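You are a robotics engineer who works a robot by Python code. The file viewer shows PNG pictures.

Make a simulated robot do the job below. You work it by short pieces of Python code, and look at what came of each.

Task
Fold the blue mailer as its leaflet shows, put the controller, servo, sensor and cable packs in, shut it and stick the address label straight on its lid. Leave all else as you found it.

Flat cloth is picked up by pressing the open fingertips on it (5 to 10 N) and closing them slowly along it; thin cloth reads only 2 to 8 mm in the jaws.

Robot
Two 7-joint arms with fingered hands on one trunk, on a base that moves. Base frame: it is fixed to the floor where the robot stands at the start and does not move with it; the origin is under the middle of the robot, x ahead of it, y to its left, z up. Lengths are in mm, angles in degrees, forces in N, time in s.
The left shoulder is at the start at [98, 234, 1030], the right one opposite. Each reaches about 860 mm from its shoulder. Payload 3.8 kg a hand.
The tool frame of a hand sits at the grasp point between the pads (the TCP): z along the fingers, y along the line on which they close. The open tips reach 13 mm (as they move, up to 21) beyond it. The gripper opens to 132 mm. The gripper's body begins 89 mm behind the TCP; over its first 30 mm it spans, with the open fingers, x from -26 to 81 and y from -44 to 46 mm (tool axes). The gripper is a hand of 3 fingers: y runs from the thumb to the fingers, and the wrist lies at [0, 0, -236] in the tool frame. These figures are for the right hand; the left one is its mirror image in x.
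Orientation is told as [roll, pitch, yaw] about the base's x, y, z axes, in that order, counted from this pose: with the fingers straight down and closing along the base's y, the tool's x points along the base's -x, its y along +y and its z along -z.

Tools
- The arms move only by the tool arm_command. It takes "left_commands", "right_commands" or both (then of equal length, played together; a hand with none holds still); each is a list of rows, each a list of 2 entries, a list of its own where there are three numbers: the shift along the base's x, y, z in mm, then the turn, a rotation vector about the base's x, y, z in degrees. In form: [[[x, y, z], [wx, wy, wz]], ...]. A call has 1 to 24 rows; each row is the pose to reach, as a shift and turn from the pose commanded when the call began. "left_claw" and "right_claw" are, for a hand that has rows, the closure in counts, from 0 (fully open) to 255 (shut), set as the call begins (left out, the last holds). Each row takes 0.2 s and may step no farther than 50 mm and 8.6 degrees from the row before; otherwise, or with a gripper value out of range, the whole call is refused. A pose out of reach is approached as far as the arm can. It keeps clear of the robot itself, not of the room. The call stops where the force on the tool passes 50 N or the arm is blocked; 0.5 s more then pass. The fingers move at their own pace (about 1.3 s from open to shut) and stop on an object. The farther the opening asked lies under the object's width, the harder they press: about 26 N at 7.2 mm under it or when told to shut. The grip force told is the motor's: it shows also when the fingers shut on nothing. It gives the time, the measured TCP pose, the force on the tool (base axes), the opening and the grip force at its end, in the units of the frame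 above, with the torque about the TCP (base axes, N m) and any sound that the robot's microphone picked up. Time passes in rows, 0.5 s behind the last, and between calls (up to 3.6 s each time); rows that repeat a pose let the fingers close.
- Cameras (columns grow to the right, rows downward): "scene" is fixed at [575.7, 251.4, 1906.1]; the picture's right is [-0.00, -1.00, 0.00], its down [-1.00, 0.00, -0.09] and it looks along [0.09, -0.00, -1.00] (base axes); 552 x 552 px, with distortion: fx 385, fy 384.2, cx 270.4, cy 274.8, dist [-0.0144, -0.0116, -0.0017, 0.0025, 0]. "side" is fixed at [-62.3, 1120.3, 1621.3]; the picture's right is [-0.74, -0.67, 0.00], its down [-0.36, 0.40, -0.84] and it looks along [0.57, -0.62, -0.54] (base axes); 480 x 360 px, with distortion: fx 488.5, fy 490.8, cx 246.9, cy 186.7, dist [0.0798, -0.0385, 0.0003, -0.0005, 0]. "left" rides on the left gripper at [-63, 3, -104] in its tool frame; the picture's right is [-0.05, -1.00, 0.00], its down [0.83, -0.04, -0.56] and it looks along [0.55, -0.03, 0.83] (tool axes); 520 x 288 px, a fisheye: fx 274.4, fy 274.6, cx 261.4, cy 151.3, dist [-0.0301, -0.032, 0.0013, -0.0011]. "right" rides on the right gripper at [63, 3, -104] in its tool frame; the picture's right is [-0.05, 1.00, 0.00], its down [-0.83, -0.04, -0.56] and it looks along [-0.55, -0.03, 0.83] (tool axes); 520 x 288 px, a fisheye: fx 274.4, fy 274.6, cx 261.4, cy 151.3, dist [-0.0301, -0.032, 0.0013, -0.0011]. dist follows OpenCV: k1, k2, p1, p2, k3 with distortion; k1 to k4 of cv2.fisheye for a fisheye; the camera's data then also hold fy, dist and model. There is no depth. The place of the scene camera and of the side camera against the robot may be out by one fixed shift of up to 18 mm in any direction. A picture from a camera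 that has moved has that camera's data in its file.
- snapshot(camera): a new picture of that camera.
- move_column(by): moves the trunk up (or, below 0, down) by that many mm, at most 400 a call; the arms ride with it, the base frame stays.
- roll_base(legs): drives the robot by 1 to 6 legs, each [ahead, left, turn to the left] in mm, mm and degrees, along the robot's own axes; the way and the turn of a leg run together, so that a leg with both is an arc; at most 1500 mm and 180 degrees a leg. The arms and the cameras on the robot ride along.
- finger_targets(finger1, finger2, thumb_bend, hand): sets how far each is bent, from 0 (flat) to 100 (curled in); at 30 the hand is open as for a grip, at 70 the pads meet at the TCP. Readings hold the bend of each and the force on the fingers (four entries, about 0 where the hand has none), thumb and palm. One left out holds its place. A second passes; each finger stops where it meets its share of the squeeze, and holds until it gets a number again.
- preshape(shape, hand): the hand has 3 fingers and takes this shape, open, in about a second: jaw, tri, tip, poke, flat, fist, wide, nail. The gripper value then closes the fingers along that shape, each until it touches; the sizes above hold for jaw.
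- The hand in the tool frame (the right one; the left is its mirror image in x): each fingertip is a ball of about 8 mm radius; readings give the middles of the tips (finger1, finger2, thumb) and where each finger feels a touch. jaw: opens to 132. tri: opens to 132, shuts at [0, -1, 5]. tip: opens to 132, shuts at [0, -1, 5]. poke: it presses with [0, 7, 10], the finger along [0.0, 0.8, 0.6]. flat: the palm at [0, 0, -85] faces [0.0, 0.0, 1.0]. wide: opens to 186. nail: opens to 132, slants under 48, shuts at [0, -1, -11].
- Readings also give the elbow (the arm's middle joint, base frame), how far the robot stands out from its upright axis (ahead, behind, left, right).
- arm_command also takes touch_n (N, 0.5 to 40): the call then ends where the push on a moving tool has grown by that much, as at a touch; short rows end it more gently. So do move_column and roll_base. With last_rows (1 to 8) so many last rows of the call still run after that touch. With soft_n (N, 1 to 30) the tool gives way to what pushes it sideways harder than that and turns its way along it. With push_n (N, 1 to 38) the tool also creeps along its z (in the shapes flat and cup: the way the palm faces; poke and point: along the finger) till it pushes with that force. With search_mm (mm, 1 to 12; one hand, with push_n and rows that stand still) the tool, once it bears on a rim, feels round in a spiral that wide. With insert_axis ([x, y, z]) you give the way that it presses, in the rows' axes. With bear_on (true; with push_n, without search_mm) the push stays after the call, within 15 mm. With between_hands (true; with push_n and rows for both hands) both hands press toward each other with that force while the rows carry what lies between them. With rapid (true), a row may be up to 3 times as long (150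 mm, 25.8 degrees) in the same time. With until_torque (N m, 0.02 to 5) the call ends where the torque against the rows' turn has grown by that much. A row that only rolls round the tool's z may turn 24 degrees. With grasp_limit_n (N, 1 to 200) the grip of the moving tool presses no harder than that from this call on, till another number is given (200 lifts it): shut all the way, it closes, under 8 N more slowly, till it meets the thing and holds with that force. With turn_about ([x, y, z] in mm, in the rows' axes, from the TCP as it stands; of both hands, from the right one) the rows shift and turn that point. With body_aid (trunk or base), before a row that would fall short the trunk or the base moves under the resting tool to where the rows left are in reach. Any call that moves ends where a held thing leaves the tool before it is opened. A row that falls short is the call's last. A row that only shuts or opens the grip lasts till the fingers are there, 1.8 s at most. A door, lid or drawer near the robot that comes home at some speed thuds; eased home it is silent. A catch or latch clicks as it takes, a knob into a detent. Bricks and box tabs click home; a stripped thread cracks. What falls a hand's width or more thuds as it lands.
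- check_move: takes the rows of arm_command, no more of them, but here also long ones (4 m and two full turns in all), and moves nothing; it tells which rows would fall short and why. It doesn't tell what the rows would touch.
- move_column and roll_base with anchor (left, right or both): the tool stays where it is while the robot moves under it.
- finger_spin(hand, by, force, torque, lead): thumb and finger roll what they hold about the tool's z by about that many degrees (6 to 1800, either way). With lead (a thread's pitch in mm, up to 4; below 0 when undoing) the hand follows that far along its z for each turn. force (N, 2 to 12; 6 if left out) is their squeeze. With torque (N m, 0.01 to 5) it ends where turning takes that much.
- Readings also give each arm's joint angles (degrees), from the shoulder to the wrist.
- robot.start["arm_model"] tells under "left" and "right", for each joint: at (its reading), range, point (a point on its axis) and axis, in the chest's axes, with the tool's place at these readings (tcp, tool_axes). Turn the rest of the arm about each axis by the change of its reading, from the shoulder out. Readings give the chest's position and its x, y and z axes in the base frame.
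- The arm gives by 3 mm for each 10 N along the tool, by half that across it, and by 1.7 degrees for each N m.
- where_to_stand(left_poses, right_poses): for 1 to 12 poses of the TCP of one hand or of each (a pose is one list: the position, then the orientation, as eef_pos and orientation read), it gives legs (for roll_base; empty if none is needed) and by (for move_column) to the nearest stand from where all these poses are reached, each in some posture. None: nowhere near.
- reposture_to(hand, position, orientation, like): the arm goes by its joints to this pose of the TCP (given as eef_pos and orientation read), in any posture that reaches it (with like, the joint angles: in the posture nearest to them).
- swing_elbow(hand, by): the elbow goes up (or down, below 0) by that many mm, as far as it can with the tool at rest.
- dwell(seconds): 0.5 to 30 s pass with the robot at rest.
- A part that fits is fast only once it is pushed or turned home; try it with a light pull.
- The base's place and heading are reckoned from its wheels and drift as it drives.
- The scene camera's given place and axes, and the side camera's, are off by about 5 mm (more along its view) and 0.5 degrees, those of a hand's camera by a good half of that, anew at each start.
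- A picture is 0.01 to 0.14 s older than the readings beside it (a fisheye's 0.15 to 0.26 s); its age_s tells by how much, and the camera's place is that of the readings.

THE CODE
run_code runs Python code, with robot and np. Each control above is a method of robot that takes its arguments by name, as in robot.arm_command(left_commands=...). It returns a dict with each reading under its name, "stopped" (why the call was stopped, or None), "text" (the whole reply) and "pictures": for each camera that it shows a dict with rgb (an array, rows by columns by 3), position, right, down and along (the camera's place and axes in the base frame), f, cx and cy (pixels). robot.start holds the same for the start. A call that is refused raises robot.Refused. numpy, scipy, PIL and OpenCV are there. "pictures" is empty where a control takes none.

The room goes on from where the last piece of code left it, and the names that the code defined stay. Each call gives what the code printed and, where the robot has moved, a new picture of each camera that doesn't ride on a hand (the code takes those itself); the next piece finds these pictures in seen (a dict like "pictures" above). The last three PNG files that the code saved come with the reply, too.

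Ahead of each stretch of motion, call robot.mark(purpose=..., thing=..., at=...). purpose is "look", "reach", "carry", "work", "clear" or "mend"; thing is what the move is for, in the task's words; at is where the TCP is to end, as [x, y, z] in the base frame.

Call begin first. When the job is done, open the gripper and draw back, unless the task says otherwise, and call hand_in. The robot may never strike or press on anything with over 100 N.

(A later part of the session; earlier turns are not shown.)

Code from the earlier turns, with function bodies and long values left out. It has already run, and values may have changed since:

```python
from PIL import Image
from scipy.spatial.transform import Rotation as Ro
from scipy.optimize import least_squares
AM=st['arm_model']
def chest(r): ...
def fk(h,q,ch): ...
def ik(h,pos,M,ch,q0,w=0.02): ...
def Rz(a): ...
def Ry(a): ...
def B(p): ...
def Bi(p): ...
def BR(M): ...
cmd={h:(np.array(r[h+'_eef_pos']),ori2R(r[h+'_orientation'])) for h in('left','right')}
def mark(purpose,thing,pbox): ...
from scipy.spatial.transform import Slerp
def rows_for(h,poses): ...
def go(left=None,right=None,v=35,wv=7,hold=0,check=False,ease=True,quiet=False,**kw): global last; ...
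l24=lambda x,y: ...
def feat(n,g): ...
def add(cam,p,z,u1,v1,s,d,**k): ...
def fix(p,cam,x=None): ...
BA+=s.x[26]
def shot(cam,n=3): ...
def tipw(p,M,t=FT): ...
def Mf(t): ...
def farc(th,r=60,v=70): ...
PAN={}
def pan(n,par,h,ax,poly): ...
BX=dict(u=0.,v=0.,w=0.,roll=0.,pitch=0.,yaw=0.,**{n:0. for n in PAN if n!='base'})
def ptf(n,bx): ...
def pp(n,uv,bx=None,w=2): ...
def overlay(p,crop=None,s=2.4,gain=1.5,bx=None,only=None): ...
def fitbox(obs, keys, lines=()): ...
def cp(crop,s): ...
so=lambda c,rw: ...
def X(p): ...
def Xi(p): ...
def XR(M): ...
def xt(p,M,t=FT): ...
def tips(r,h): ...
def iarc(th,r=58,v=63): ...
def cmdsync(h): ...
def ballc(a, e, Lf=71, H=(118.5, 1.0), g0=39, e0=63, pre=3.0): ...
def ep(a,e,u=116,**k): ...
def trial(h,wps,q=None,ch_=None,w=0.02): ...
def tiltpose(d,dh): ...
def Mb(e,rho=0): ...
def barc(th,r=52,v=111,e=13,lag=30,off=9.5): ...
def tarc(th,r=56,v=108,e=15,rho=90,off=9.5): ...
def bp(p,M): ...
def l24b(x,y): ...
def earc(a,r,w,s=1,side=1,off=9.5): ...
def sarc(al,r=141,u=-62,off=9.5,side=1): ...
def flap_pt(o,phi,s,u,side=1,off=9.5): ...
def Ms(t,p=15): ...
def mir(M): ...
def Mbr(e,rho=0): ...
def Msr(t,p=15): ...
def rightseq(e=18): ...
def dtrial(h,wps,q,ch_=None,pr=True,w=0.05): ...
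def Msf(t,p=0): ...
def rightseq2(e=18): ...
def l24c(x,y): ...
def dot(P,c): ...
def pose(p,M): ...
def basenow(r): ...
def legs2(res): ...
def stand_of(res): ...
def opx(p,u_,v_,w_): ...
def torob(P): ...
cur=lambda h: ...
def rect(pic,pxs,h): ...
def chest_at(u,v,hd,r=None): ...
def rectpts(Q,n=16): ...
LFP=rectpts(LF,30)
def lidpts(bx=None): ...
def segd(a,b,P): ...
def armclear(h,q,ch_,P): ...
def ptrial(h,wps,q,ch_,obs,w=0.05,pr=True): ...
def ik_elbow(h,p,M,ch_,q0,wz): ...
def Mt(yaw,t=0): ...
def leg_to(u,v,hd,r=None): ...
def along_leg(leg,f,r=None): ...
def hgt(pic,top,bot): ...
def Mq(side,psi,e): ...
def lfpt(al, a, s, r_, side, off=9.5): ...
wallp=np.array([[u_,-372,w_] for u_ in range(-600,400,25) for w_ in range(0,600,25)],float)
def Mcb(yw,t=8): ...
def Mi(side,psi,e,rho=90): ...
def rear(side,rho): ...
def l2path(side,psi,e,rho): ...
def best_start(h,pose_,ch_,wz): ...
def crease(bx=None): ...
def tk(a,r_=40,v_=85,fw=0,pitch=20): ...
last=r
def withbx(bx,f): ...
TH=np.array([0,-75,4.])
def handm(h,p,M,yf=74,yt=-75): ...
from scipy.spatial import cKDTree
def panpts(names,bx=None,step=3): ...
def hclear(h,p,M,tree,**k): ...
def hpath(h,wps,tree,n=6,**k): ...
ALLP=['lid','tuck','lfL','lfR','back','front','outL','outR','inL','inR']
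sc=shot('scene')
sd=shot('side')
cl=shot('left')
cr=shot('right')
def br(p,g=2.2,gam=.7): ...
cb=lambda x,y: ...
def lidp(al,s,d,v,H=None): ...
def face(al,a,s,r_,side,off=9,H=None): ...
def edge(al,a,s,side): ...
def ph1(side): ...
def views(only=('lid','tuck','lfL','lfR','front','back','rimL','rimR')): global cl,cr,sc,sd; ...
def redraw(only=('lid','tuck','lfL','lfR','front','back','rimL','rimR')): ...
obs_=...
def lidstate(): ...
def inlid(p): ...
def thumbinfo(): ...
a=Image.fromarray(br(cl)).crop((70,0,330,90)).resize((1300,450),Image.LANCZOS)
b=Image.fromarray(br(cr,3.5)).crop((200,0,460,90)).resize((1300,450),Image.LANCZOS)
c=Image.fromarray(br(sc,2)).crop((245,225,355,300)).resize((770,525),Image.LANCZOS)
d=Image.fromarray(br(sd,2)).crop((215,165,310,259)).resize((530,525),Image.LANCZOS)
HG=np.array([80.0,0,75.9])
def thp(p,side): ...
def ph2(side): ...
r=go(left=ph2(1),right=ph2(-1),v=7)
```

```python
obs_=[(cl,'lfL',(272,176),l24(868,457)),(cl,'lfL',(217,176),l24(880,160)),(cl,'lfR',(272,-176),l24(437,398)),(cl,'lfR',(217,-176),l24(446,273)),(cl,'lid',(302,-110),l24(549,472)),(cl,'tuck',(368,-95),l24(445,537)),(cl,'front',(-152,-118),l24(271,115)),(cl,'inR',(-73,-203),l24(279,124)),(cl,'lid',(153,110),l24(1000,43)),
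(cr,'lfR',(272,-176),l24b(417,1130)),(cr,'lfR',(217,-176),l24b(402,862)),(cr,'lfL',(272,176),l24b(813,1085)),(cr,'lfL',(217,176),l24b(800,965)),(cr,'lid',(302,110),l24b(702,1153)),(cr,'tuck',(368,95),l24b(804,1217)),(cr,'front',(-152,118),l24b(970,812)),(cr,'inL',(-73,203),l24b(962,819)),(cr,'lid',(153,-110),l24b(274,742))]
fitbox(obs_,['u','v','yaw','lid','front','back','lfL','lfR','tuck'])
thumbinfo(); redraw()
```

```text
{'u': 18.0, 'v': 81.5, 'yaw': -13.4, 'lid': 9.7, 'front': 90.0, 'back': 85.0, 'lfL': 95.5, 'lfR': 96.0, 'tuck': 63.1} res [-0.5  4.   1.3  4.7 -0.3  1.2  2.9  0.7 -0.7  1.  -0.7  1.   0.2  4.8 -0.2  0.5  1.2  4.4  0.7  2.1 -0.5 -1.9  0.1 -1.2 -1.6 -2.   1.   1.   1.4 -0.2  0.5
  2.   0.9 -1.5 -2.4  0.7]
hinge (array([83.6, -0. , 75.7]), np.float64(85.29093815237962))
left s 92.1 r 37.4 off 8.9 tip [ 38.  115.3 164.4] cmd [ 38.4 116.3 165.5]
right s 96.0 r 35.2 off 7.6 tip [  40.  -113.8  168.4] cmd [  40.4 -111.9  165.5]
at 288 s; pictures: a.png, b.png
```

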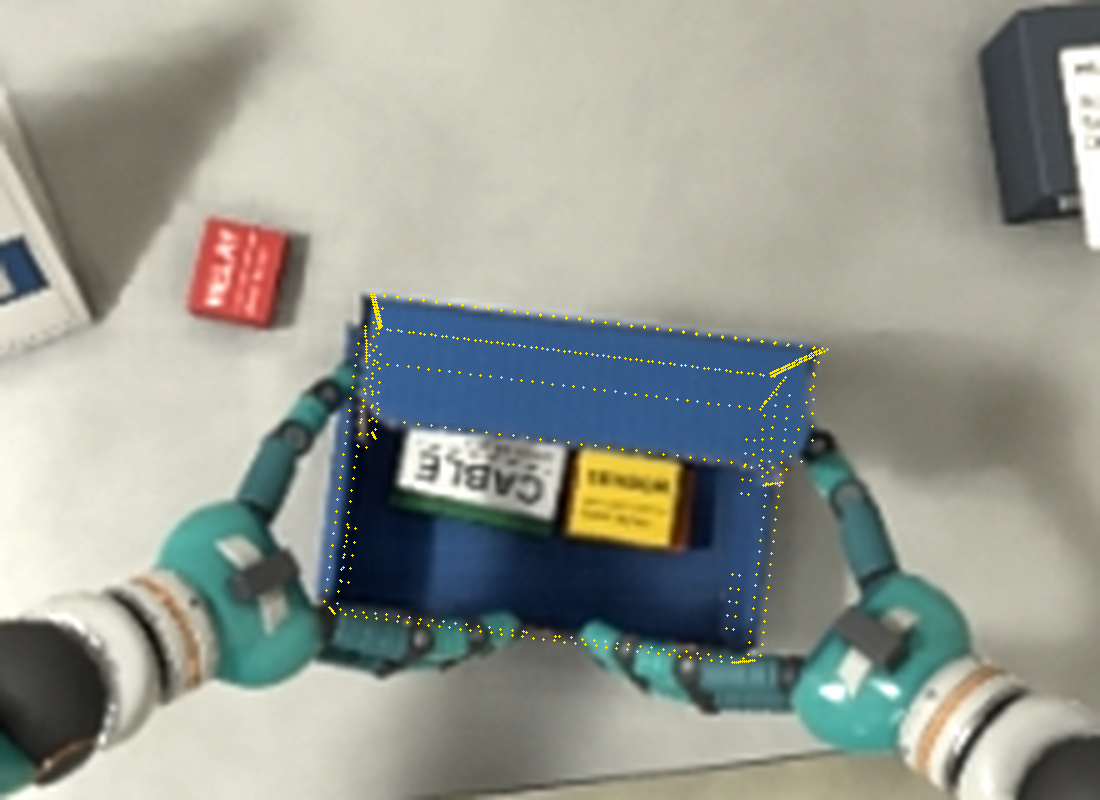

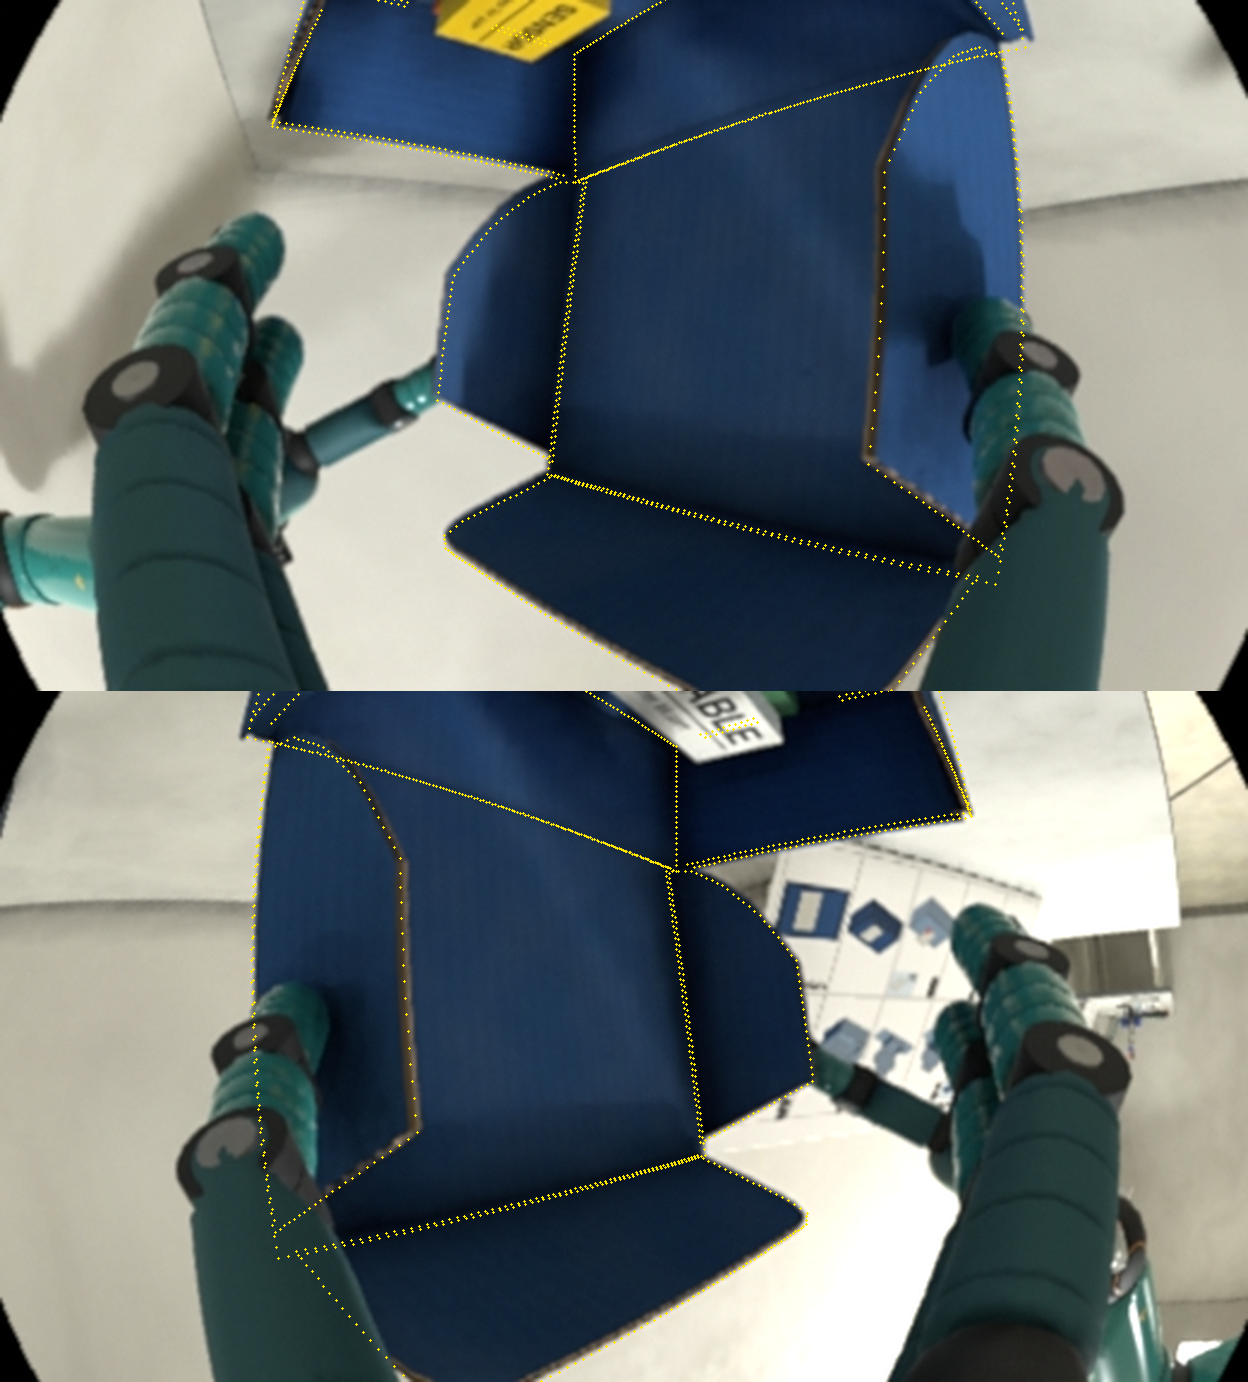

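```python
def about(h,H,d,dv=0):
    # thumb target turned about the hinge line through H by d degrees toward shut; hand keeps its orientation
    p,M=Bi(cmd[h][0]),Rz(-BA)@cmd[h][1]; t=Xi(p+M@TH); t2=H+Ry(-d)@(t-H)+[0,dv,0]
    return (X(t2)-M@TH,M)
H,al=lidstate(); H=H+[-1,0,0]
wl=[about('left',H,d) for d in (8,16,24,32)]; wr=[about('right',H,d) for d in (8,16,24,32)]
print([Xi(p+M@TH).round().tolist() for p,M in wl])
mark('work','lid (swing it down, side flaps inside)',wl[-1][0])
r=go(left=wl,right=wr,v=8)
BX.update(lid=BX['lid']+32); thumbinfo(); views()
```

```text
[[26.0, 116.0, 158.0], [15.0, 116.0, 150.0], [6.0, 116.0, 140.0], [-3.0, 116.0, 128.0]]
t 289.8 stopped: None
left box [-29.9 168.1 131.1] ori [0.0, 54.9, 118.7] F [ 0.1 -0.  -0.7] open 130.6 ff [0.0, 0.0, 0.0, 0.0, 0.0, 0.0]
   q [124.1, 58.0, -136.2, 116.8, -38.9, -21.8, 57.3] elbow [-146.6  531.4  496.7] bend [30.0, 30.0, 31.0] tips [[-12.1, 74.6, 4.9], [11.5, 73.1, 4.6], [0.1, -74.4, 4.1]]
right box [-62.1  24.8 133.3] ori [0.0, -55.2, 48.4] F [ 0.4 -0.   0.2] open 130.3 ff [0.0, 0.0, 0.0, 0.0, 0.0, 0.1]
   q [81.8, 70.8, -79.8, 111.5, -103.2, 17.3, 96.2] elbow [-429.8 -278.6  361.7] bend [30.0, 30.0, 31.0] tips [[12.4, 72.7, 6.0], [-12.1, 74.2, 5.3], [0.3, -74.0, 3.8]]
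hinge (array([83.6, -0. , 75.7]), np.float64(53.29093815237962))
left s 95.0 r 38.0 off 7.5 tip [ -4.2 113.8 128.8] cmd [ -2.5 116.3 128.4]
right s 95.5 r 35.2 off 7.0 tip [  -2.2 -113.3  130.9] cmd [  -0.8 -111.9  129.5]
at 290 s; pictures: scene, side, a.png, b.png
```

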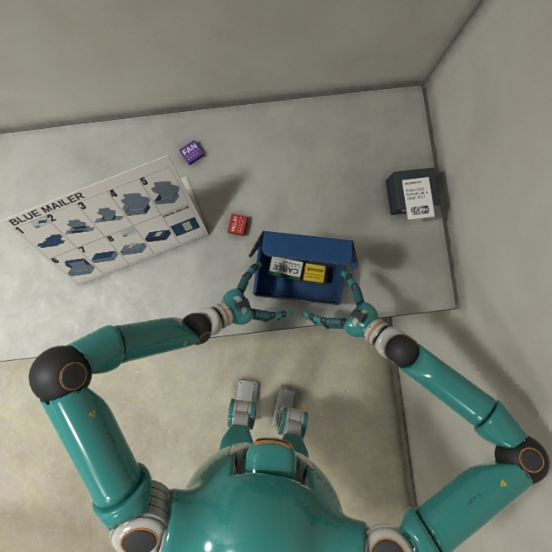

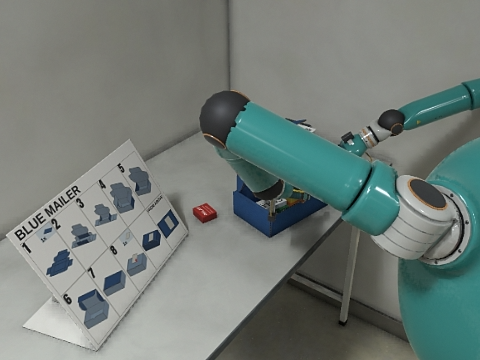

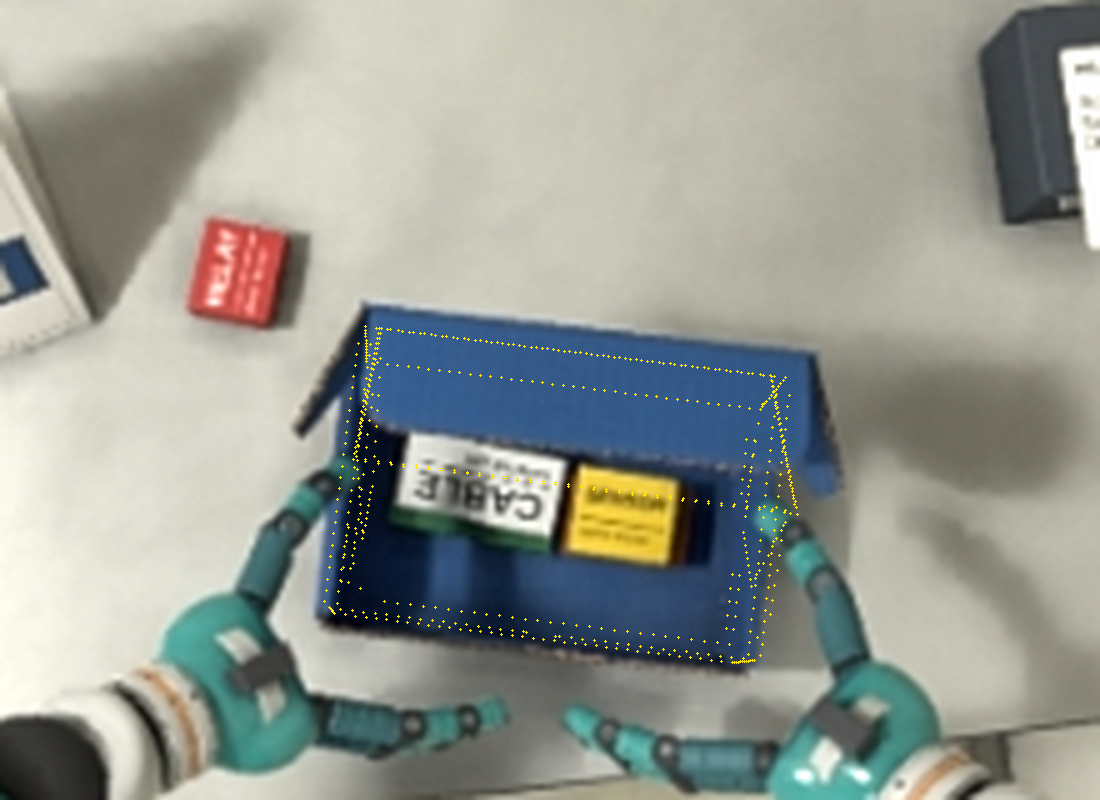

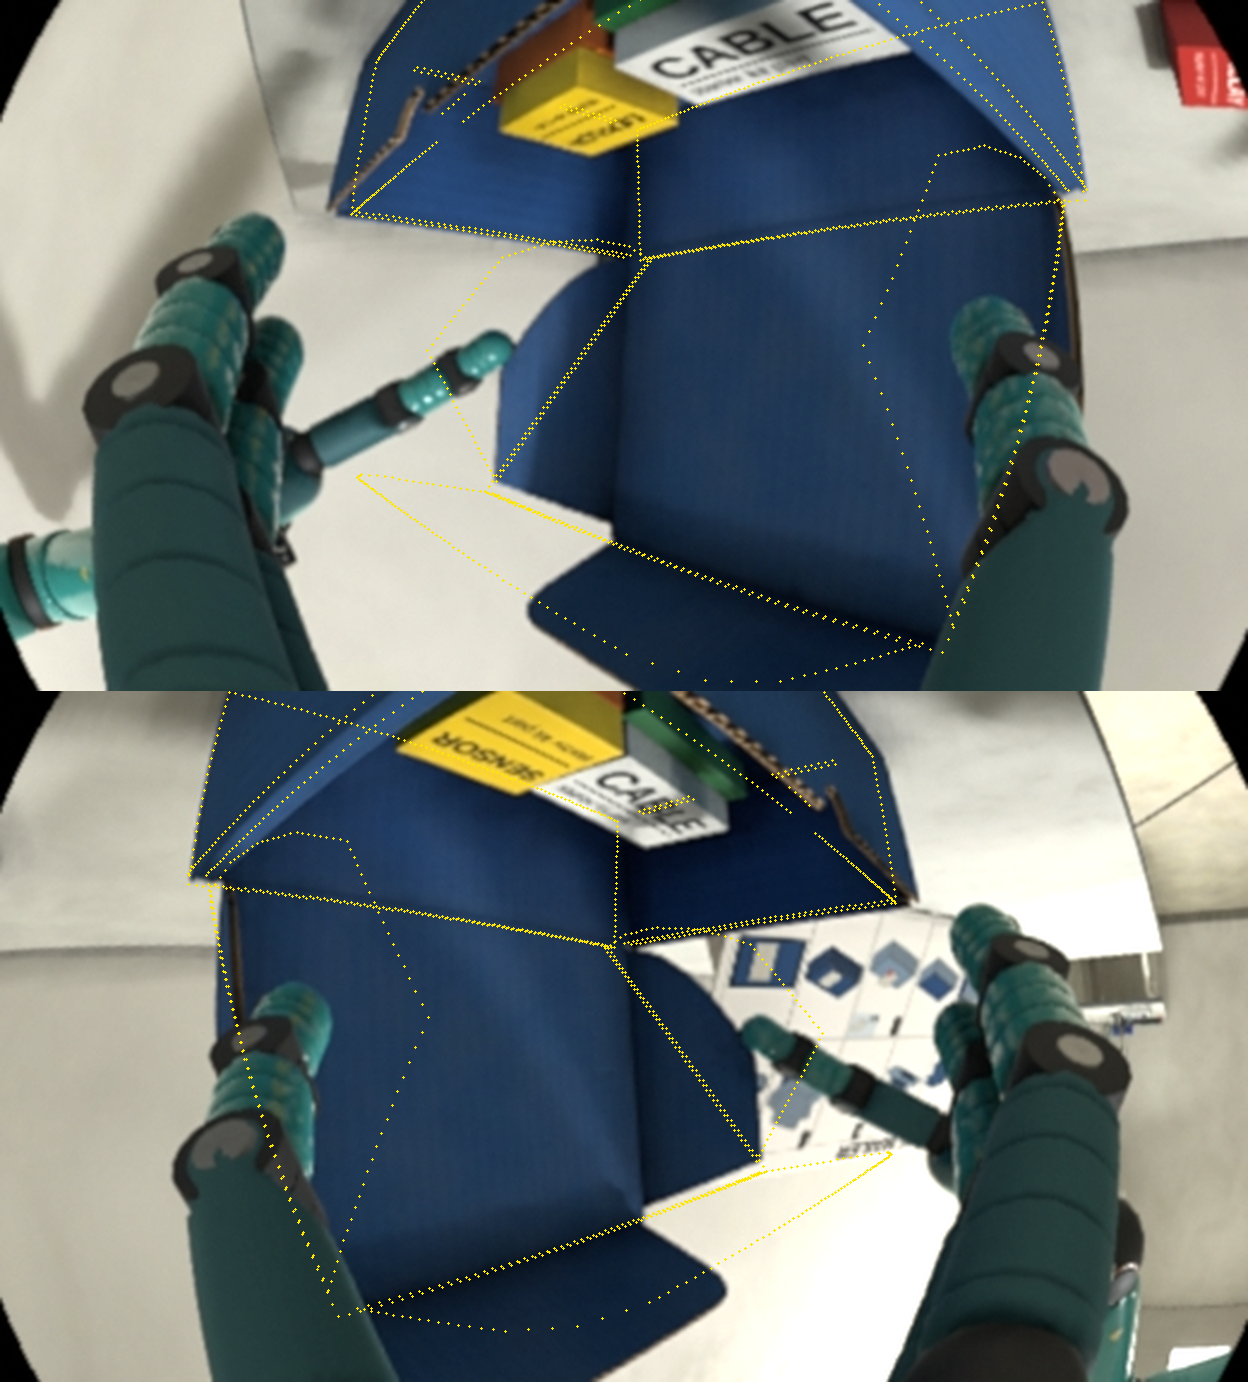

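```python
c2=cp((190,170,410,330),5)
print(np.round(PAN['outL'][3]).tolist(), Xi(pp('rimL',(0,199.5),w=0)),Xi(pp('inL',(0,210),w=0)),Xi(pp('outL',(0,190),w=0)))
uo=np.array(PAN['outL'][3])[:,0].max()
obs_=[(cl,'lfR',(272,-176),l24(497,484)),(cl,'lfR',(217,-176),l24(503,368)),(cl,'lid',(302,-110),l24(612,543)),(cl,'tuck',(368,-95),l24(528,610)),(cl,'front',(-152,-118),l24(329,207)),(cl,'inR',(-73,-203),l24(338,214)),(cl,'outL',(uo,196),l24(1086,190)),(cl,'lid',(153,110),l24(1060,197)),
(cr,'lfL',(272,176),l24b(762,1160)),(cr,'lfL',(217,176),l24b(755,1055)),(cr,'lid',(302,110),l24b(645,1222)),(cr,'tuck',(368,95),l24b(727,1292)),(cr,'front',(-152,118),l24b(917,900)),(cr,'inL',(-73,203),l24b(908,906)),(cr,'outR',(uo,-196),l24b(189,878)),(cr,'lid',(153,-110),l24b(222,886)),
(sc,'lfL',(272,176),c2(297,435)),(sc,'lid',(302,110),c2(362,303)),(sc,'lid',(302,-110),c2(818,355)),(sc,'front',(-152,118),c2(318,615)),(sc,'front',(-152,-118),c2(745,671))]
BX.update(lid=6,lfL=63,lfR=63)
fitbox(obs_,['u','v','yaw','lid','front','back','lfL','lfR','tuck'])
thumbinfo(); redraw()
```

```text
[[77.0, 121.0], [77.0, 196.0], [-77.0, 196.0], [-77.0, 121.0]] [ -0.  117.5  77. ] [ -0. 113.  69.] [ -0. 122.  70.]
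{'u': 10.2, 'v': 85.0, 'yaw': -13.4, 'lid': 4.3, 'front': 88.7, 'back': 87.4, 'lfL': 66.0, 'lfR': 79.8, 'tuck': 62.8} res [-0.3  0.1  0.2  0.6  0.6 -0.8 -0.3  2.6  0.3  1.9  1.3 -1.1 -0.3 -0.9  0.2 -0.9  0.1 -0.6  0.  -0.7 -0.4 -0.9  0.9 -0.6 -0.1  0.7 -0.9 -1.9  3.6 -2.2 -0.2
 -2.4  0.9 -2.3  1.  -0.5  0.9  0.3  1.1  1.9  0.9  1.3]
hinge (array([80.4, -0. , 75.9]), np.float64(88.28872726373751))
left s 55.2 r 69.2 off -28.4 tip [  4.1 112.1 128.8] cmd [  5.7 114.6 128.4]
right s 57.2 r 72.2 off -8.0 tip [   6.3 -115.   130.9] cmd [   7.6 -113.6  129.5]
at 290 s; pictures: a.png, b.png
```

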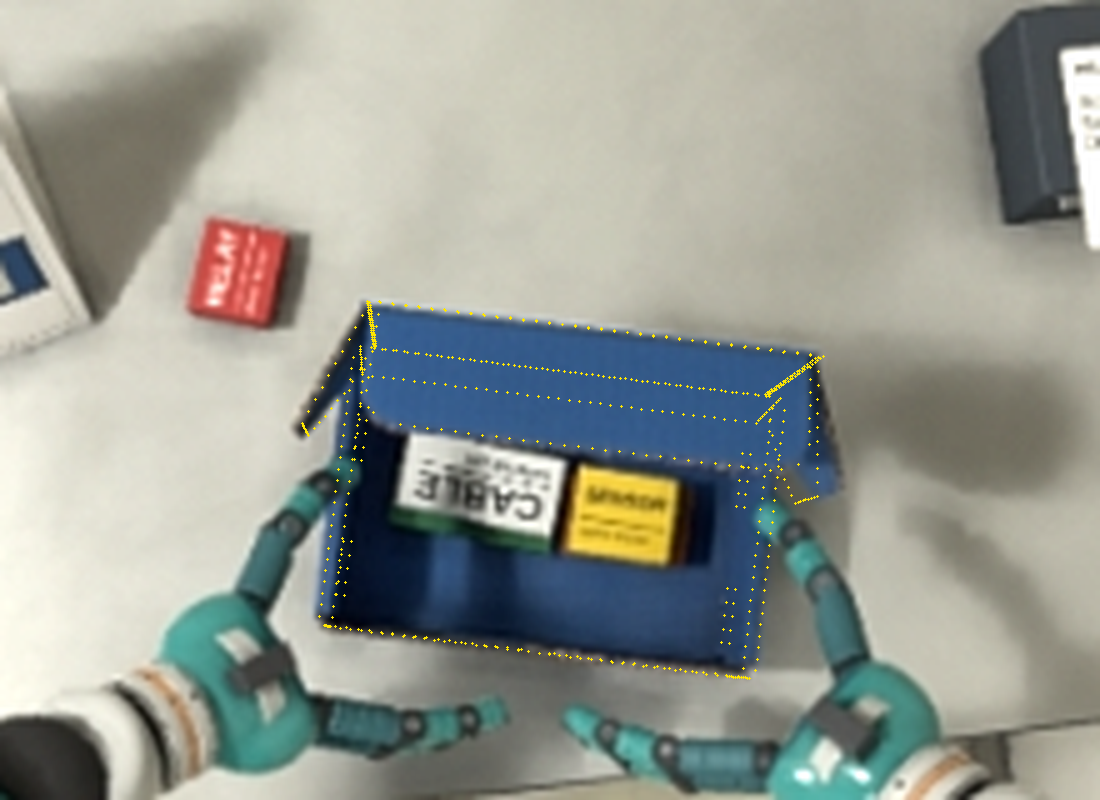

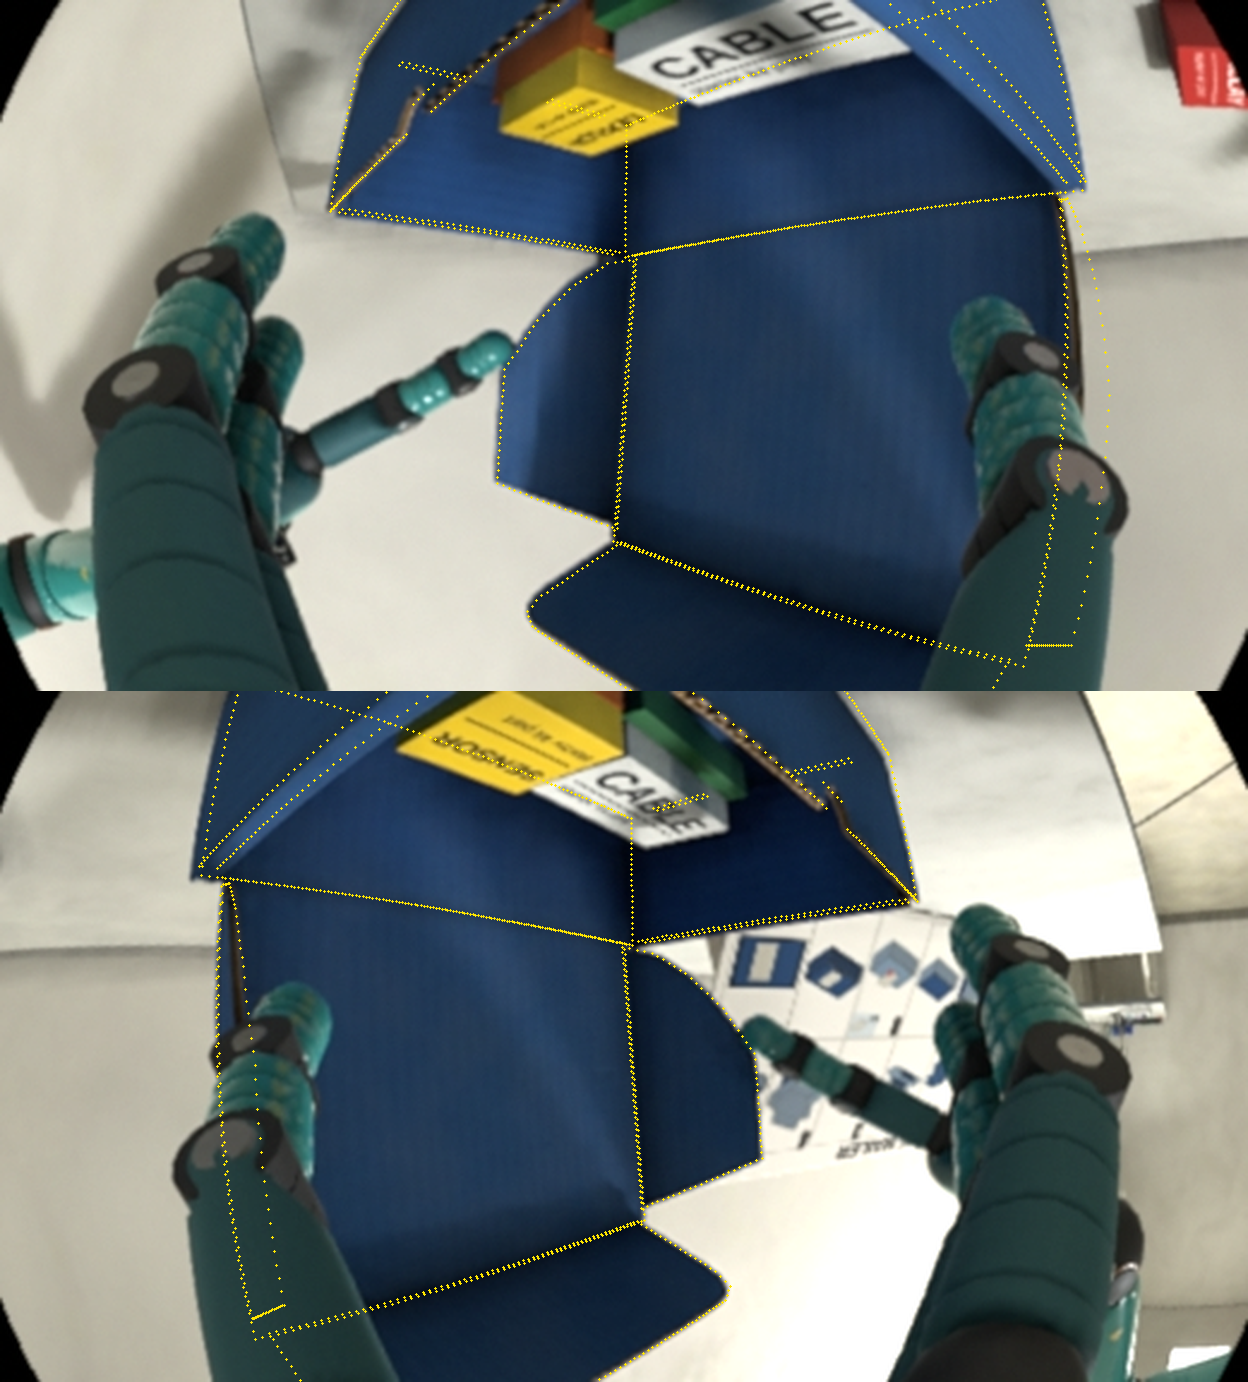

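```python
BX.update(lfL=66,lfR=73,v=84.3)
def fing(y):
    # knuckles of one finger (y outward, z) for a tip at y
    f=(74-y)/66; z=5+8*4*f*(1-f)
    K=np.array([(33,-85),(61,-40),(71,-12),(74,5)])*(1-f)+np.array([(33,-85),(38,-33),(22,-8),(8,5)])*f
    K[1:,1]+=np.array([.3,.8,1])*(z-5); return K
def handm(h,p,M,op=132):
    sx=-1 if h=='left' else 1; o={}; K=fing(op/2+8)
    C=np.vstack([np.linspace(K[0],K[1],9),np.linspace(K[1],K[2],6)[1:],np.linspace(K[2],K[3],5)[1:]]); R=np.r_[np.linspace(12,10,9),np.linspace(10,9,5),np.linspace(8.7,8,4)]
    for nm,x,sg in(('f1',12*sx,1),('f2',-12*sx,1),('th',0,-1)):
        P=np.c_[np.full(len(C),x),sg*C[:,0]-(sg<0),C[:,1]]
        o[nm]=(P[:-3],R[:-3]); o[nm+'t']=(P[-1:],R[-1:])
    g=np.array([(0,y,z) for y in(-18,0,18) for z in(-110,-135,-160,-190,-236)],float); o['palm']=(g,np.full(len(g),30.))
    o['cam']=(np.array([[63*sx,3,-104],[72*sx,3,-112],[45*sx,3,-125]],float),np.array([14,14,10.]))
    return {k:(P@M.T+p,R) for k,(P,R) in o.items()}
def Myz(y,z):
    z=np.array(z,float); z/=np.linalg.norm(z); y=np.array(y,float); y-=z*(y@z); y/=np.linalg.norm(y); return np.c_[np.cross(y,z),y,z]
OP=44
def tipT(op): K=fing(op/2+8)[-1]; return np.array([0,-K[0]-1,K[1]-1])
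def tipF(op,x): K=fing(op/2+8)[-1]; return np.array([x,K[0],K[1]])
MB0=Myz((-.82,.5,-.2),(-.08,-.5,-.86))
def MB(side,al,k=1): M=Ry(-(88-al)*k)@MB0; return M if side==1 else mir(M)
def bpose(side,al,sT=115,vT=96,dT=-9,H=None,k=1): return xt(lidp(al,sT,dT,side*vT,H),MB(side,al,k),tipT(OP))
HG=lidstate()[0]
print(MB0.round(2))
for x in(12,-12): print('finger',inlid(Xi(bpose(1,88)[0]+bpose(1,88)[1]@tipF(OP,x))).round(1))
for side,h in((1,'left'),(-1,'right')):
    mid=bp([5,side*165,165],Slerp([0,1],Ro.from_matrix([Mi(side,55,35,-90),MB(side,88)]))(.45).as_matrix())
    wp=[cur(h),mid,bpose(side,88,vT=135,dT=-15),bpose(side,88),bpose(side,70),bpose(side,52),bpose(side,35)]
    ptrial(h,wp,last[h+'_joint angles'],chest(last),{'wall':wallp,'leaf':LFP})
for al in(88,60,35):
    bx=dict(BX); bx.update(lid=180-al-BX['back'],lfL=95,lfR=95); t_=cKDTree(panpts(ALLP,bx))
    print(al,hclear('left',*bpose(1,al),t_,op=OP))
```

```text
[[-0.5 -0.8 -0.1]
 [-0.7  0.5 -0.5]
 [ 0.5 -0.2 -0.9]]
finger [108.3  49.4 117.8]
finger [ 96.9  36.8 134.7]
[-30. 168. 131.] [ 124.   58. -136.  117.  -39.  -22.   57.] 0.0 wr [-103.  347.  267.] el [-143.  530.  500.] {'wall': 561, 'leaf': 253}
[ 53. 244. 165.] [ 130.   58. -147.   86. -154.  -37.  149.] 0.4 wr [ 47. 413. 330.] el [-151.  529.  521.] {'wall': 587, 'leaf': 162}
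[111. 221. 194.] [ 106.   27. -147.    2. -164.  -97.  146.] 11.3 wr [170. 337. 392.] el [-123.  391.  365.] {'wall': 589, 'leaf': 131}
[ 96. 184. 194.] [ 107.   23. -147.    2. -164.  -96.  149.] 13.3 wr [160. 297. 392.] el [-129.  371.  365.] {'wall': 551, 'leaf': 156}
[ 62. 193. 182.] [ 106.   23. -147.    2. -164.  -93.  139.] 75.6 wr [160. 296. 380.] el [-129.  370.  359.] {'wall': 549, 'leaf': 151}
[ 32. 199. 160.] [ 103.   23. -147.    2. -162.  -89.  127.] 135.1 wr [161. 302. 351.] el [-130.  374.  343.] {'wall': 548, 'leaf': 134}
[ 12. 204. 131.] [  94.   25. -141.    2. -151.  -84.  101.] 180.9 wr [163. 360. 263.] el [-131.  402.  297.] {'wall': 558, 'leaf': 72}
[-62.  25. 133.] [  82.   71.  -80.  111. -103.   17.   96.] 0.0 wr [-206. -105.  268.] el [-430. -280.  362.] {'wall': 33, 'leaf': 448}
[-23. -77. 165.] [ 78.  63. -56.  76. -60.  61.  19.] 0.2 wr [-106. -225.  330.] el [-402. -262.  335.] {'wall': 32, 'leaf': 471}
[ 38. -83. 194.] [103.  31. -66.  11. -67.  95. -32.] 9.1 wr [  16. -198.  399.] el [-266.  -98.  391.] {'wall': 66, 'leaf': 497}
[ 42. -44. 194.] [105.  27. -66.  11. -66.  94. -29.] 3.2 wr [  28. -162.  398.] el [-259.  -78.  391.] {'wall': 163, 'leaf': 460}
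[  7. -35. 182.] [ 90.  55. -63.  75. -74.  66.  -7.] 0.1 wr [ -64. -140.  382.] el [-350. -226.  367.] {'wall': 87, 'leaf': 463}
[-22. -28. 160.] [ 80.  66. -63. 100. -95.  45.   5.] 0.0 wr [-151. -119.  336.] el [-410. -269.  352.] {'wall': 44, 'leaf': 468}
[-42. -24. 131.] [  64.   67.  -56.  113. -130.   35.   21.] 0.1 wr [-217. -104.  269.] el [-455. -282.  301.] {'wall': 30, 'leaf': 465}
88 {'f1': 27, 'f1t': 19, 'f2': 12, 'f2t': 3, 'th': 6, 'tht': 0, 'palm': 56, 'cam': 97}
60 {'f1': 27, 'f1t': 19, 'f2': 12, 'f2t': 3, 'th': 6, 'tht': 0, 'palm': 56, 'cam': 97}
35 {'f1': 27, 'f1t': 19, 'f2': 12, 'f2t': 3, 'th': 6, 'tht': 0, 'palm': 56, 'cam': 97}
at 290 s; pictures: none, as the robot has not moved
```

```python
print(np.array(AM['left']['range']).tolist())
bx=dict(BX); bx.update(lfL=95,lfR=95); t88=cKDTree(panpts(ALLP,bx,2)); chn=chest(last)
def design(z0,vT,dF,sT,vF=116.3):
    # find roll and opening so that the inner finger lands at (dF,vF) with the thumb at (-9,vT)
    z=np.array(z0,float); z/=np.linalg.norm(z); e1=np.array([-1.,0,0]); e1-=z*(e1@z); e1/=np.linalg.norm(e1); e2=np.cross(z,e1)
    def mk(x): return Myz(np.cos(x[0])*e1+np.sin(x[0])*e2,z)
    def f(x):
        M=mk(x); p=lidp(88,sT,-9,vT)-M@tipT(x[1]); F=[inlid(p+M@tipF(x[1],k)) for k in(12,-12)]; F=min(F,key=lambda a:a[2]); return [F[1]-dF,F[2]-vF]
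    s=least_squares(f,[-.6*np.sign(-e2[1]),45]); M=mk(s.x); p=lidp(88,sT,-9,vT)-M@tipT(s.x[1])
    return M,s.x[1],p,[inlid(p+M@tipF(s.x[1],k)).round() for k in(12,-12)]
for z0 in((0.05,-.5,-.86),(.15,-.5,-.85),(.15,-.62,-.77),(.25,-.6,-.76),(.1,-.4,-.91),(.2,-.4,-.89)):
  for vT in(98,102):
    M,op,p,F=design(z0,vT,42,120)
    c=hclear('left',X(p),XR(M),t88,op=op); o=[]
    for side,h in((1,'left'),(-1,'right')):
        pm=p*[1,side,1]+[8,side*25,0]; Mm=M if side==1 else mir(M)
        q,e=ik(h,B(X(pm)),BR(XR(Mm)),chn,np.array([95,50,-70,60,-70,70,0.]),.02); o.append((q.round().tolist(),round(e,1)))
    print(z0,vT,'op',round(op),'y',M[:,1].round(2),F,{k:c[k] for k in('th','f1','f2')},o)
```

```text
[[-66.0, 170.0], [-23.0, 147.0], [-147.0, 147.0], [2.0, 144.0], [-164.0, 164.0], [-115.0, 115.0], [-172.0, 172.0]]
(0.05, -0.5, -0.86) 98 op 37 y [-0.8  0.5 -0.3] [array([107.,  42., 116.]), array([ 97.,  28., 133.])] {'th': 4, 'f1': 26, 'f2': 10} [([97.0, 48.0, -67.0, 52.0, -66.0, 77.0, -11.0], np.float64(0.0)), ([100.0, 40.0, -67.0, 35.0, -66.0, 84.0, -25.0], np.float64(0.0))]
(0.05, -0.5, -0.86) 102 op 35 y [-0.8  0.5 -0.3] [array([109.,  42., 116.]), array([ 99.,  29., 134.])] {'th': 4, 'f1': 26, 'f2': 10} [([97.0, 48.0, -68.0, 52.0, -66.0, 77.0, -7.0], np.float64(0.0)), ([100.0, 40.0, -67.0, 35.0, -65.0, 84.0, -21.0], np.float64(0.0))]
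(0.15, -0.5, -0.85) 98 op 39 y [-0.8  0.5 -0.4] [array([101.,  42., 116.]), array([ 93.,  27., 133.])] {'th': 3, 'f1': 26, 'f2': 10} [([95.0, 53.0, -67.0, 63.0, -70.0, 68.0, -7.0], np.float64(0.0)), ([96.0, 47.0, -66.0, 51.0, -67.0, 74.0, -19.0], np.float64(0.0))]
(0.15, -0.5, -0.85) 102 op 37 y [-0.8  0.4 -0.4] [array([103.,  42., 116.]), array([ 95.,  28., 134.])] {'th': 3, 'f1': 26, 'f2': 10} [([95.0, 53.0, -68.0, 63.0, -69.0, 68.0, -4.0], np.float64(0.0)), ([96.0, 48.0, -67.0, 51.0, -67.0, 74.0, -15.0], np.float64(0.0))]
(0.15, -0.62, -0.77) 98 op 41 y [-0.7  0.5 -0.5] [array([ 96.,  42., 116.]), array([ 86.,  26., 132.])] {'th': 2, 'f1': 25, 'f2': 11} [([89.0, 54.0, -62.0, 63.0, -65.0, 66.0, -16.0], np.float64(0.0)), ([92.0, 48.0, -61.0, 49.0, -63.0, 73.0, -27.0], np.float64(0.0))]
(0.15, -0.62, -0.77) 102 op 38 y [-0.8  0.4 -0.5] [array([ 99.,  42., 116.]), array([ 89.,  27., 132.])] {'th': 3, 'f1': 25, 'f2': 11} [([90.0, 54.0, -63.0, 63.0, -64.0, 66.0, -12.0], np.float64(0.0)), ([92.0, 48.0, -62.0, 49.0, -62.0, 73.0, -23.0], np.float64(0.0))]
(0.25, -0.6, -0.76) 98 op 44 y [-0.7  0.4 -0.6] [array([ 90.,  42., 116.]), array([ 82.,  26., 132.])] {'th': 0, 'f1': 25, 'f2': 11} [([88.0, 58.0, -63.0, 72.0, -69.0, 57.0, -11.0], np.float64(0.0)), ([89.0, 53.0, -61.0, 61.0, -66.0, 64.0, -23.0], np.float64(0.0))]
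(0.25, -0.6, -0.76) 102 op 41 y [-0.7  0.4 -0.6] [array([ 93.,  42., 116.]), array([ 84.,  27., 133.])] {'th': 1, 'f1': 26, 'f2': 11} [([88.0, 58.0, -63.0, 72.0, -69.0, 57.0, -8.0], np.float64(0.0)), ([89.0, 53.0, -62.0, 61.0, -66.0, 64.0, -19.0], np.float64(0.0))]
(0.1, -0.4, -0.91) 98 op 37 y [-0.8  0.5 -0.3] [array([107.,  42., 116.]), array([100.,  28., 134.])] {'th': 4, 'f1': 26, 'f2': 9} [([100.0, 49.0, -71.0, 57.0, -71.0, 75.0, -5.0], np.float64(0.0)), ([101.0, 43.0, -70.0, 45.0, -70.0, 80.0, -16.0], np.float64(0.0))]
(0.1, -0.4, -0.91) 102 op 35 y [-0.8  0.5 -0.3] [array([109.,  42., 116.]), array([101.,  29., 135.])] {'th': 4, 'f1': 26, 'f2': 9} [([100.0, 49.0, -71.0, 58.0, -71.0, 75.0, -1.0], np.float64(0.0)), ([101.0, 43.0, -70.0, 45.0, -70.0, 80.0, -13.0], np.float64(0.0))]
(0.2, -0.4, -0.89) 98 op 39 y [-0.8  0.5 -0.4] [array([101.,  42., 116.]), array([ 96.,  28., 135.])] {'th': 2, 'f1': 26, 'f2': 9} [([98.0, 53.0, -71.0, 68.0, -76.0, 67.0, 0.0], np.float64(0.0)), ([98.0, 49.0, -70.0, 58.0, -73.0, 71.0, -11.0], np.float64(0.0))]
(0.2, -0.4, -0.89) 102 op 37 y [-0.8  0.5 -0.4] [array([103.,  42., 116.]), array([ 97.,  29., 135.])] {'th': 3, 'f1': 27, 'f2': 9} [([98.0, 54.0, -71.0, 68.0, -76.0, 67.0, 4.0], np.float64(0.0)), ([98.0, 50.0, -70.0, 58.0, -73.0, 71.0, -8.0], np.float64(0.0))]
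at 290 s; pictures: none, as the robot has not moved
```

```python
MB0,OP,pB,F=design((.13,-.5,-.85),99,42,120); print(OP,pB,F)
def MB(side,al,k=1): M=Ry(-(88-al)*k)@MB0; return M if side==1 else mir(M)
def bpose(side,al,sT=120,vT=99,dT=-9,H=None,k=1): return xt(lidp(al,sT,dT,side*vT,H),MB(side,al,k),tipT(OP))
tree=cKDTree(panpts(ALLP,None,2))
def sl(side,f): return Slerp([0,1],Ro.from_matrix([Mi(side,55,35,-90),MB(side,88)]))(f).as_matrix()
W={}
for side,h in((1,'left'),(-1,'right')):
    W[h]=[bp([-35,side*150,150],sl(side,.1)),bp([15,side*185,172],sl(side,.45)),bp([52,side*180,188],sl(side,.85)),bpose(side,88,vT=138,dT=-15)]
    hpath(h,[cur(h)]+W[h][:1],tree,op=132); hpath(h,[cur(h)]+W[h]+[bpose(side,88,vT=125,dT=-15)],tree,op=OP)
    ptrial(h,[cur(h)]+W[h],last[h+'_joint angles'],chest(last),{'wall':wallp,'leaf':LFP})
go(left=W['left'],right=W['right'],v=25,check=True)
for wz in(450,400,350,320):
    q=ik_elbow('left',*cur('left'),chn,last['left_joint angles'],wz); print(wz,q.round(),Bi(fk('left',q,chn)[2][3]).round())
```

```text
37.765841605658146 [ 62.1 117.7 193.9] [array([103.,  42., 116.]), array([ 94.,  27., 134.])]
left [-35. 150. 150.] {'f1': 58, 'f1t': 50, 'f2': 70, 'f2t': 62, 'th': 6, 'tht': -3, 'palm': 83, 'cam': 82}
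left [-35. 150. 150.] {'f1': 38, 'f1t': 31, 'f2': 57, 'f2t': 51, 'th': 23, 'tht': 22, 'palm': 83, 'cam': 82}
left [ 15. 185. 172.] {'f1': 53, 'f1t': 42, 'f2': 41, 'f2t': 30, 'th': 27, 'tht': 19, 'palm': 97, 'cam': 144}
left [ 52. 180. 188.] {'f1': 50, 'f1t': 42, 'f2': 34, 'f2t': 25, 'th': 46, 'tht': 41, 'palm': 103, 'cam': 148}
left [ 68. 157. 194.] {'f1': 44, 'f1t': 39, 'f2': 23, 'f2t': 18, 'th': 26, 'tht': 22, 'palm': 85, 'cam': 135}
left [ 68. 144. 194.] {'f1': 32, 'f1t': 27, 'f2': 11, 'f2t': 6, 'th': 16, 'tht': 12, 'palm': 74, 'cam': 123}
[-30. 168. 131.] [ 124.   58. -136.  117.  -39.  -22.   57.] 0.0 wr [-103.  347.  267.] el [-143.  530.  500.] {'wall': 561, 'leaf': 253}
[ 11. 238. 150.] [ 107.   78. -112.  111.  -49.    5.   46.] 0.1 wr [-50. 418. 291.] el [-174.  639.  450.] {'wall': 597, 'leaf': 205}
[ 68. 261. 172.] [ 99.  74. -93.  90. -42.  35.  15.] 0.1 wr [ 39. 428. 336.] el [-163.  629.  426.] {'wall': 638, 'leaf': 157}
[103. 247. 188.] [103.  63. -91.  71. -47.  56.  -7.] 0.0 wr [ 97. 385. 380.] el [-135.  568.  428.] {'wall': 625, 'leaf': 140}
[113. 221. 194.] [106.  56. -91.  62. -49.  61. -14.] 0.0 wr [110. 344. 396.] el [-124.  526.  431.] {'wall': 593, 'leaf': 149}
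right [ -35. -150.  150.] {'f1': 59, 'f1t': 51, 'f2': 72, 'f2t': 64, 'th': 3, 'tht': -3, 'palm': 81, 'cam': 83}
right [ -35. -150.  150.] {'f1': 40, 'f1t': 33, 'f2': 59, 'f2t': 54, 'th': 22, 'tht': 20, 'palm': 81, 'cam': 83}
right [  15. -185.  172.] {'f1': 56, 'f1t': 46, 'f2': 45, 'f2t': 34, 'th': 33, 'tht': 25, 'palm': 102, 'cam': 144}
right [  52. -180.  188.] {'f1': 57, 'f1t': 48, 'f2': 40, 'f2t': 31, 'th': 48, 'tht': 43, 'palm': 108, 'cam': 155}
right [  68. -157.  194.] {'f1': 51, 'f1t': 45, 'f2': 30, 'f2t': 24, 'th': 26, 'tht': 22, 'palm': 85, 'cam': 137}
right [  68. -144.  194.] {'f1': 38, 'f1t': 32, 'f2': 17, 'f2t': 11, 'th': 16, 'tht': 12, 'palm': 74, 'cam': 124}
[-62.  25. 133.] [  82.   71.  -80.  111. -103.   17.   96.] 0.0 wr [-206. -105.  268.] el [-430. -280.  362.] {'wall': 33, 'leaf': 448}
[-59. -53. 150.] [ 71.  75. -63. 102. -68.  30.  51.] 0.2 wr [-194. -186.  291.] el [-467. -295.  348.] {'wall': 18, 'leaf': 479}
[-18. -99. 172.] [ 77.  66. -57.  79. -61.  56.  16.] 0.0 wr [-119. -236.  336.] el [-416. -272.  344.] {'wall': 23, 'leaf': 521}
[  19. -103.  188.] [ 90.  54. -60.  57. -66.  74. -11.] 0.0 wr [ -48. -223.  380.] el [-347. -222.  364.] {'wall': 50, 'leaf': 525}
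[ 40. -84. 194.] [ 95.  47. -62.  49. -70.  78. -20.] 0.0 wr [ -18. -192.  396.] el [-316. -189.  375.] {'wall': 110, 'leaf': 499}
every row is in reach
left fingertips at the last pose, as now bent (base frame): [[713.0, 373.0, 937.0], [697.0, 358.0, 945.0], [810.0, 281.0, 1001.0]]
right fingertips at the last pose, as now bent (base frame): [[665.0, -21.0, 937.0], [652.0, -2.0, 945.0], [780.0, 44.0, 1001.0]]
450 [ 110.   66. -117.  117.   -6.  -16.   15.] [-143.  580.  450.]
400 [ 95.  69. -97. 118.  27. -18. -25.] [-149.  611.  400.]
350 [ 80.  69. -78. 118.  45. -25. -49.] [-160.  629.  350.]
320 [ 72.  67. -67. 117.  50. -30. -58.] [-167.  634.  320.]
at 290 s; pictures: scene, side
```

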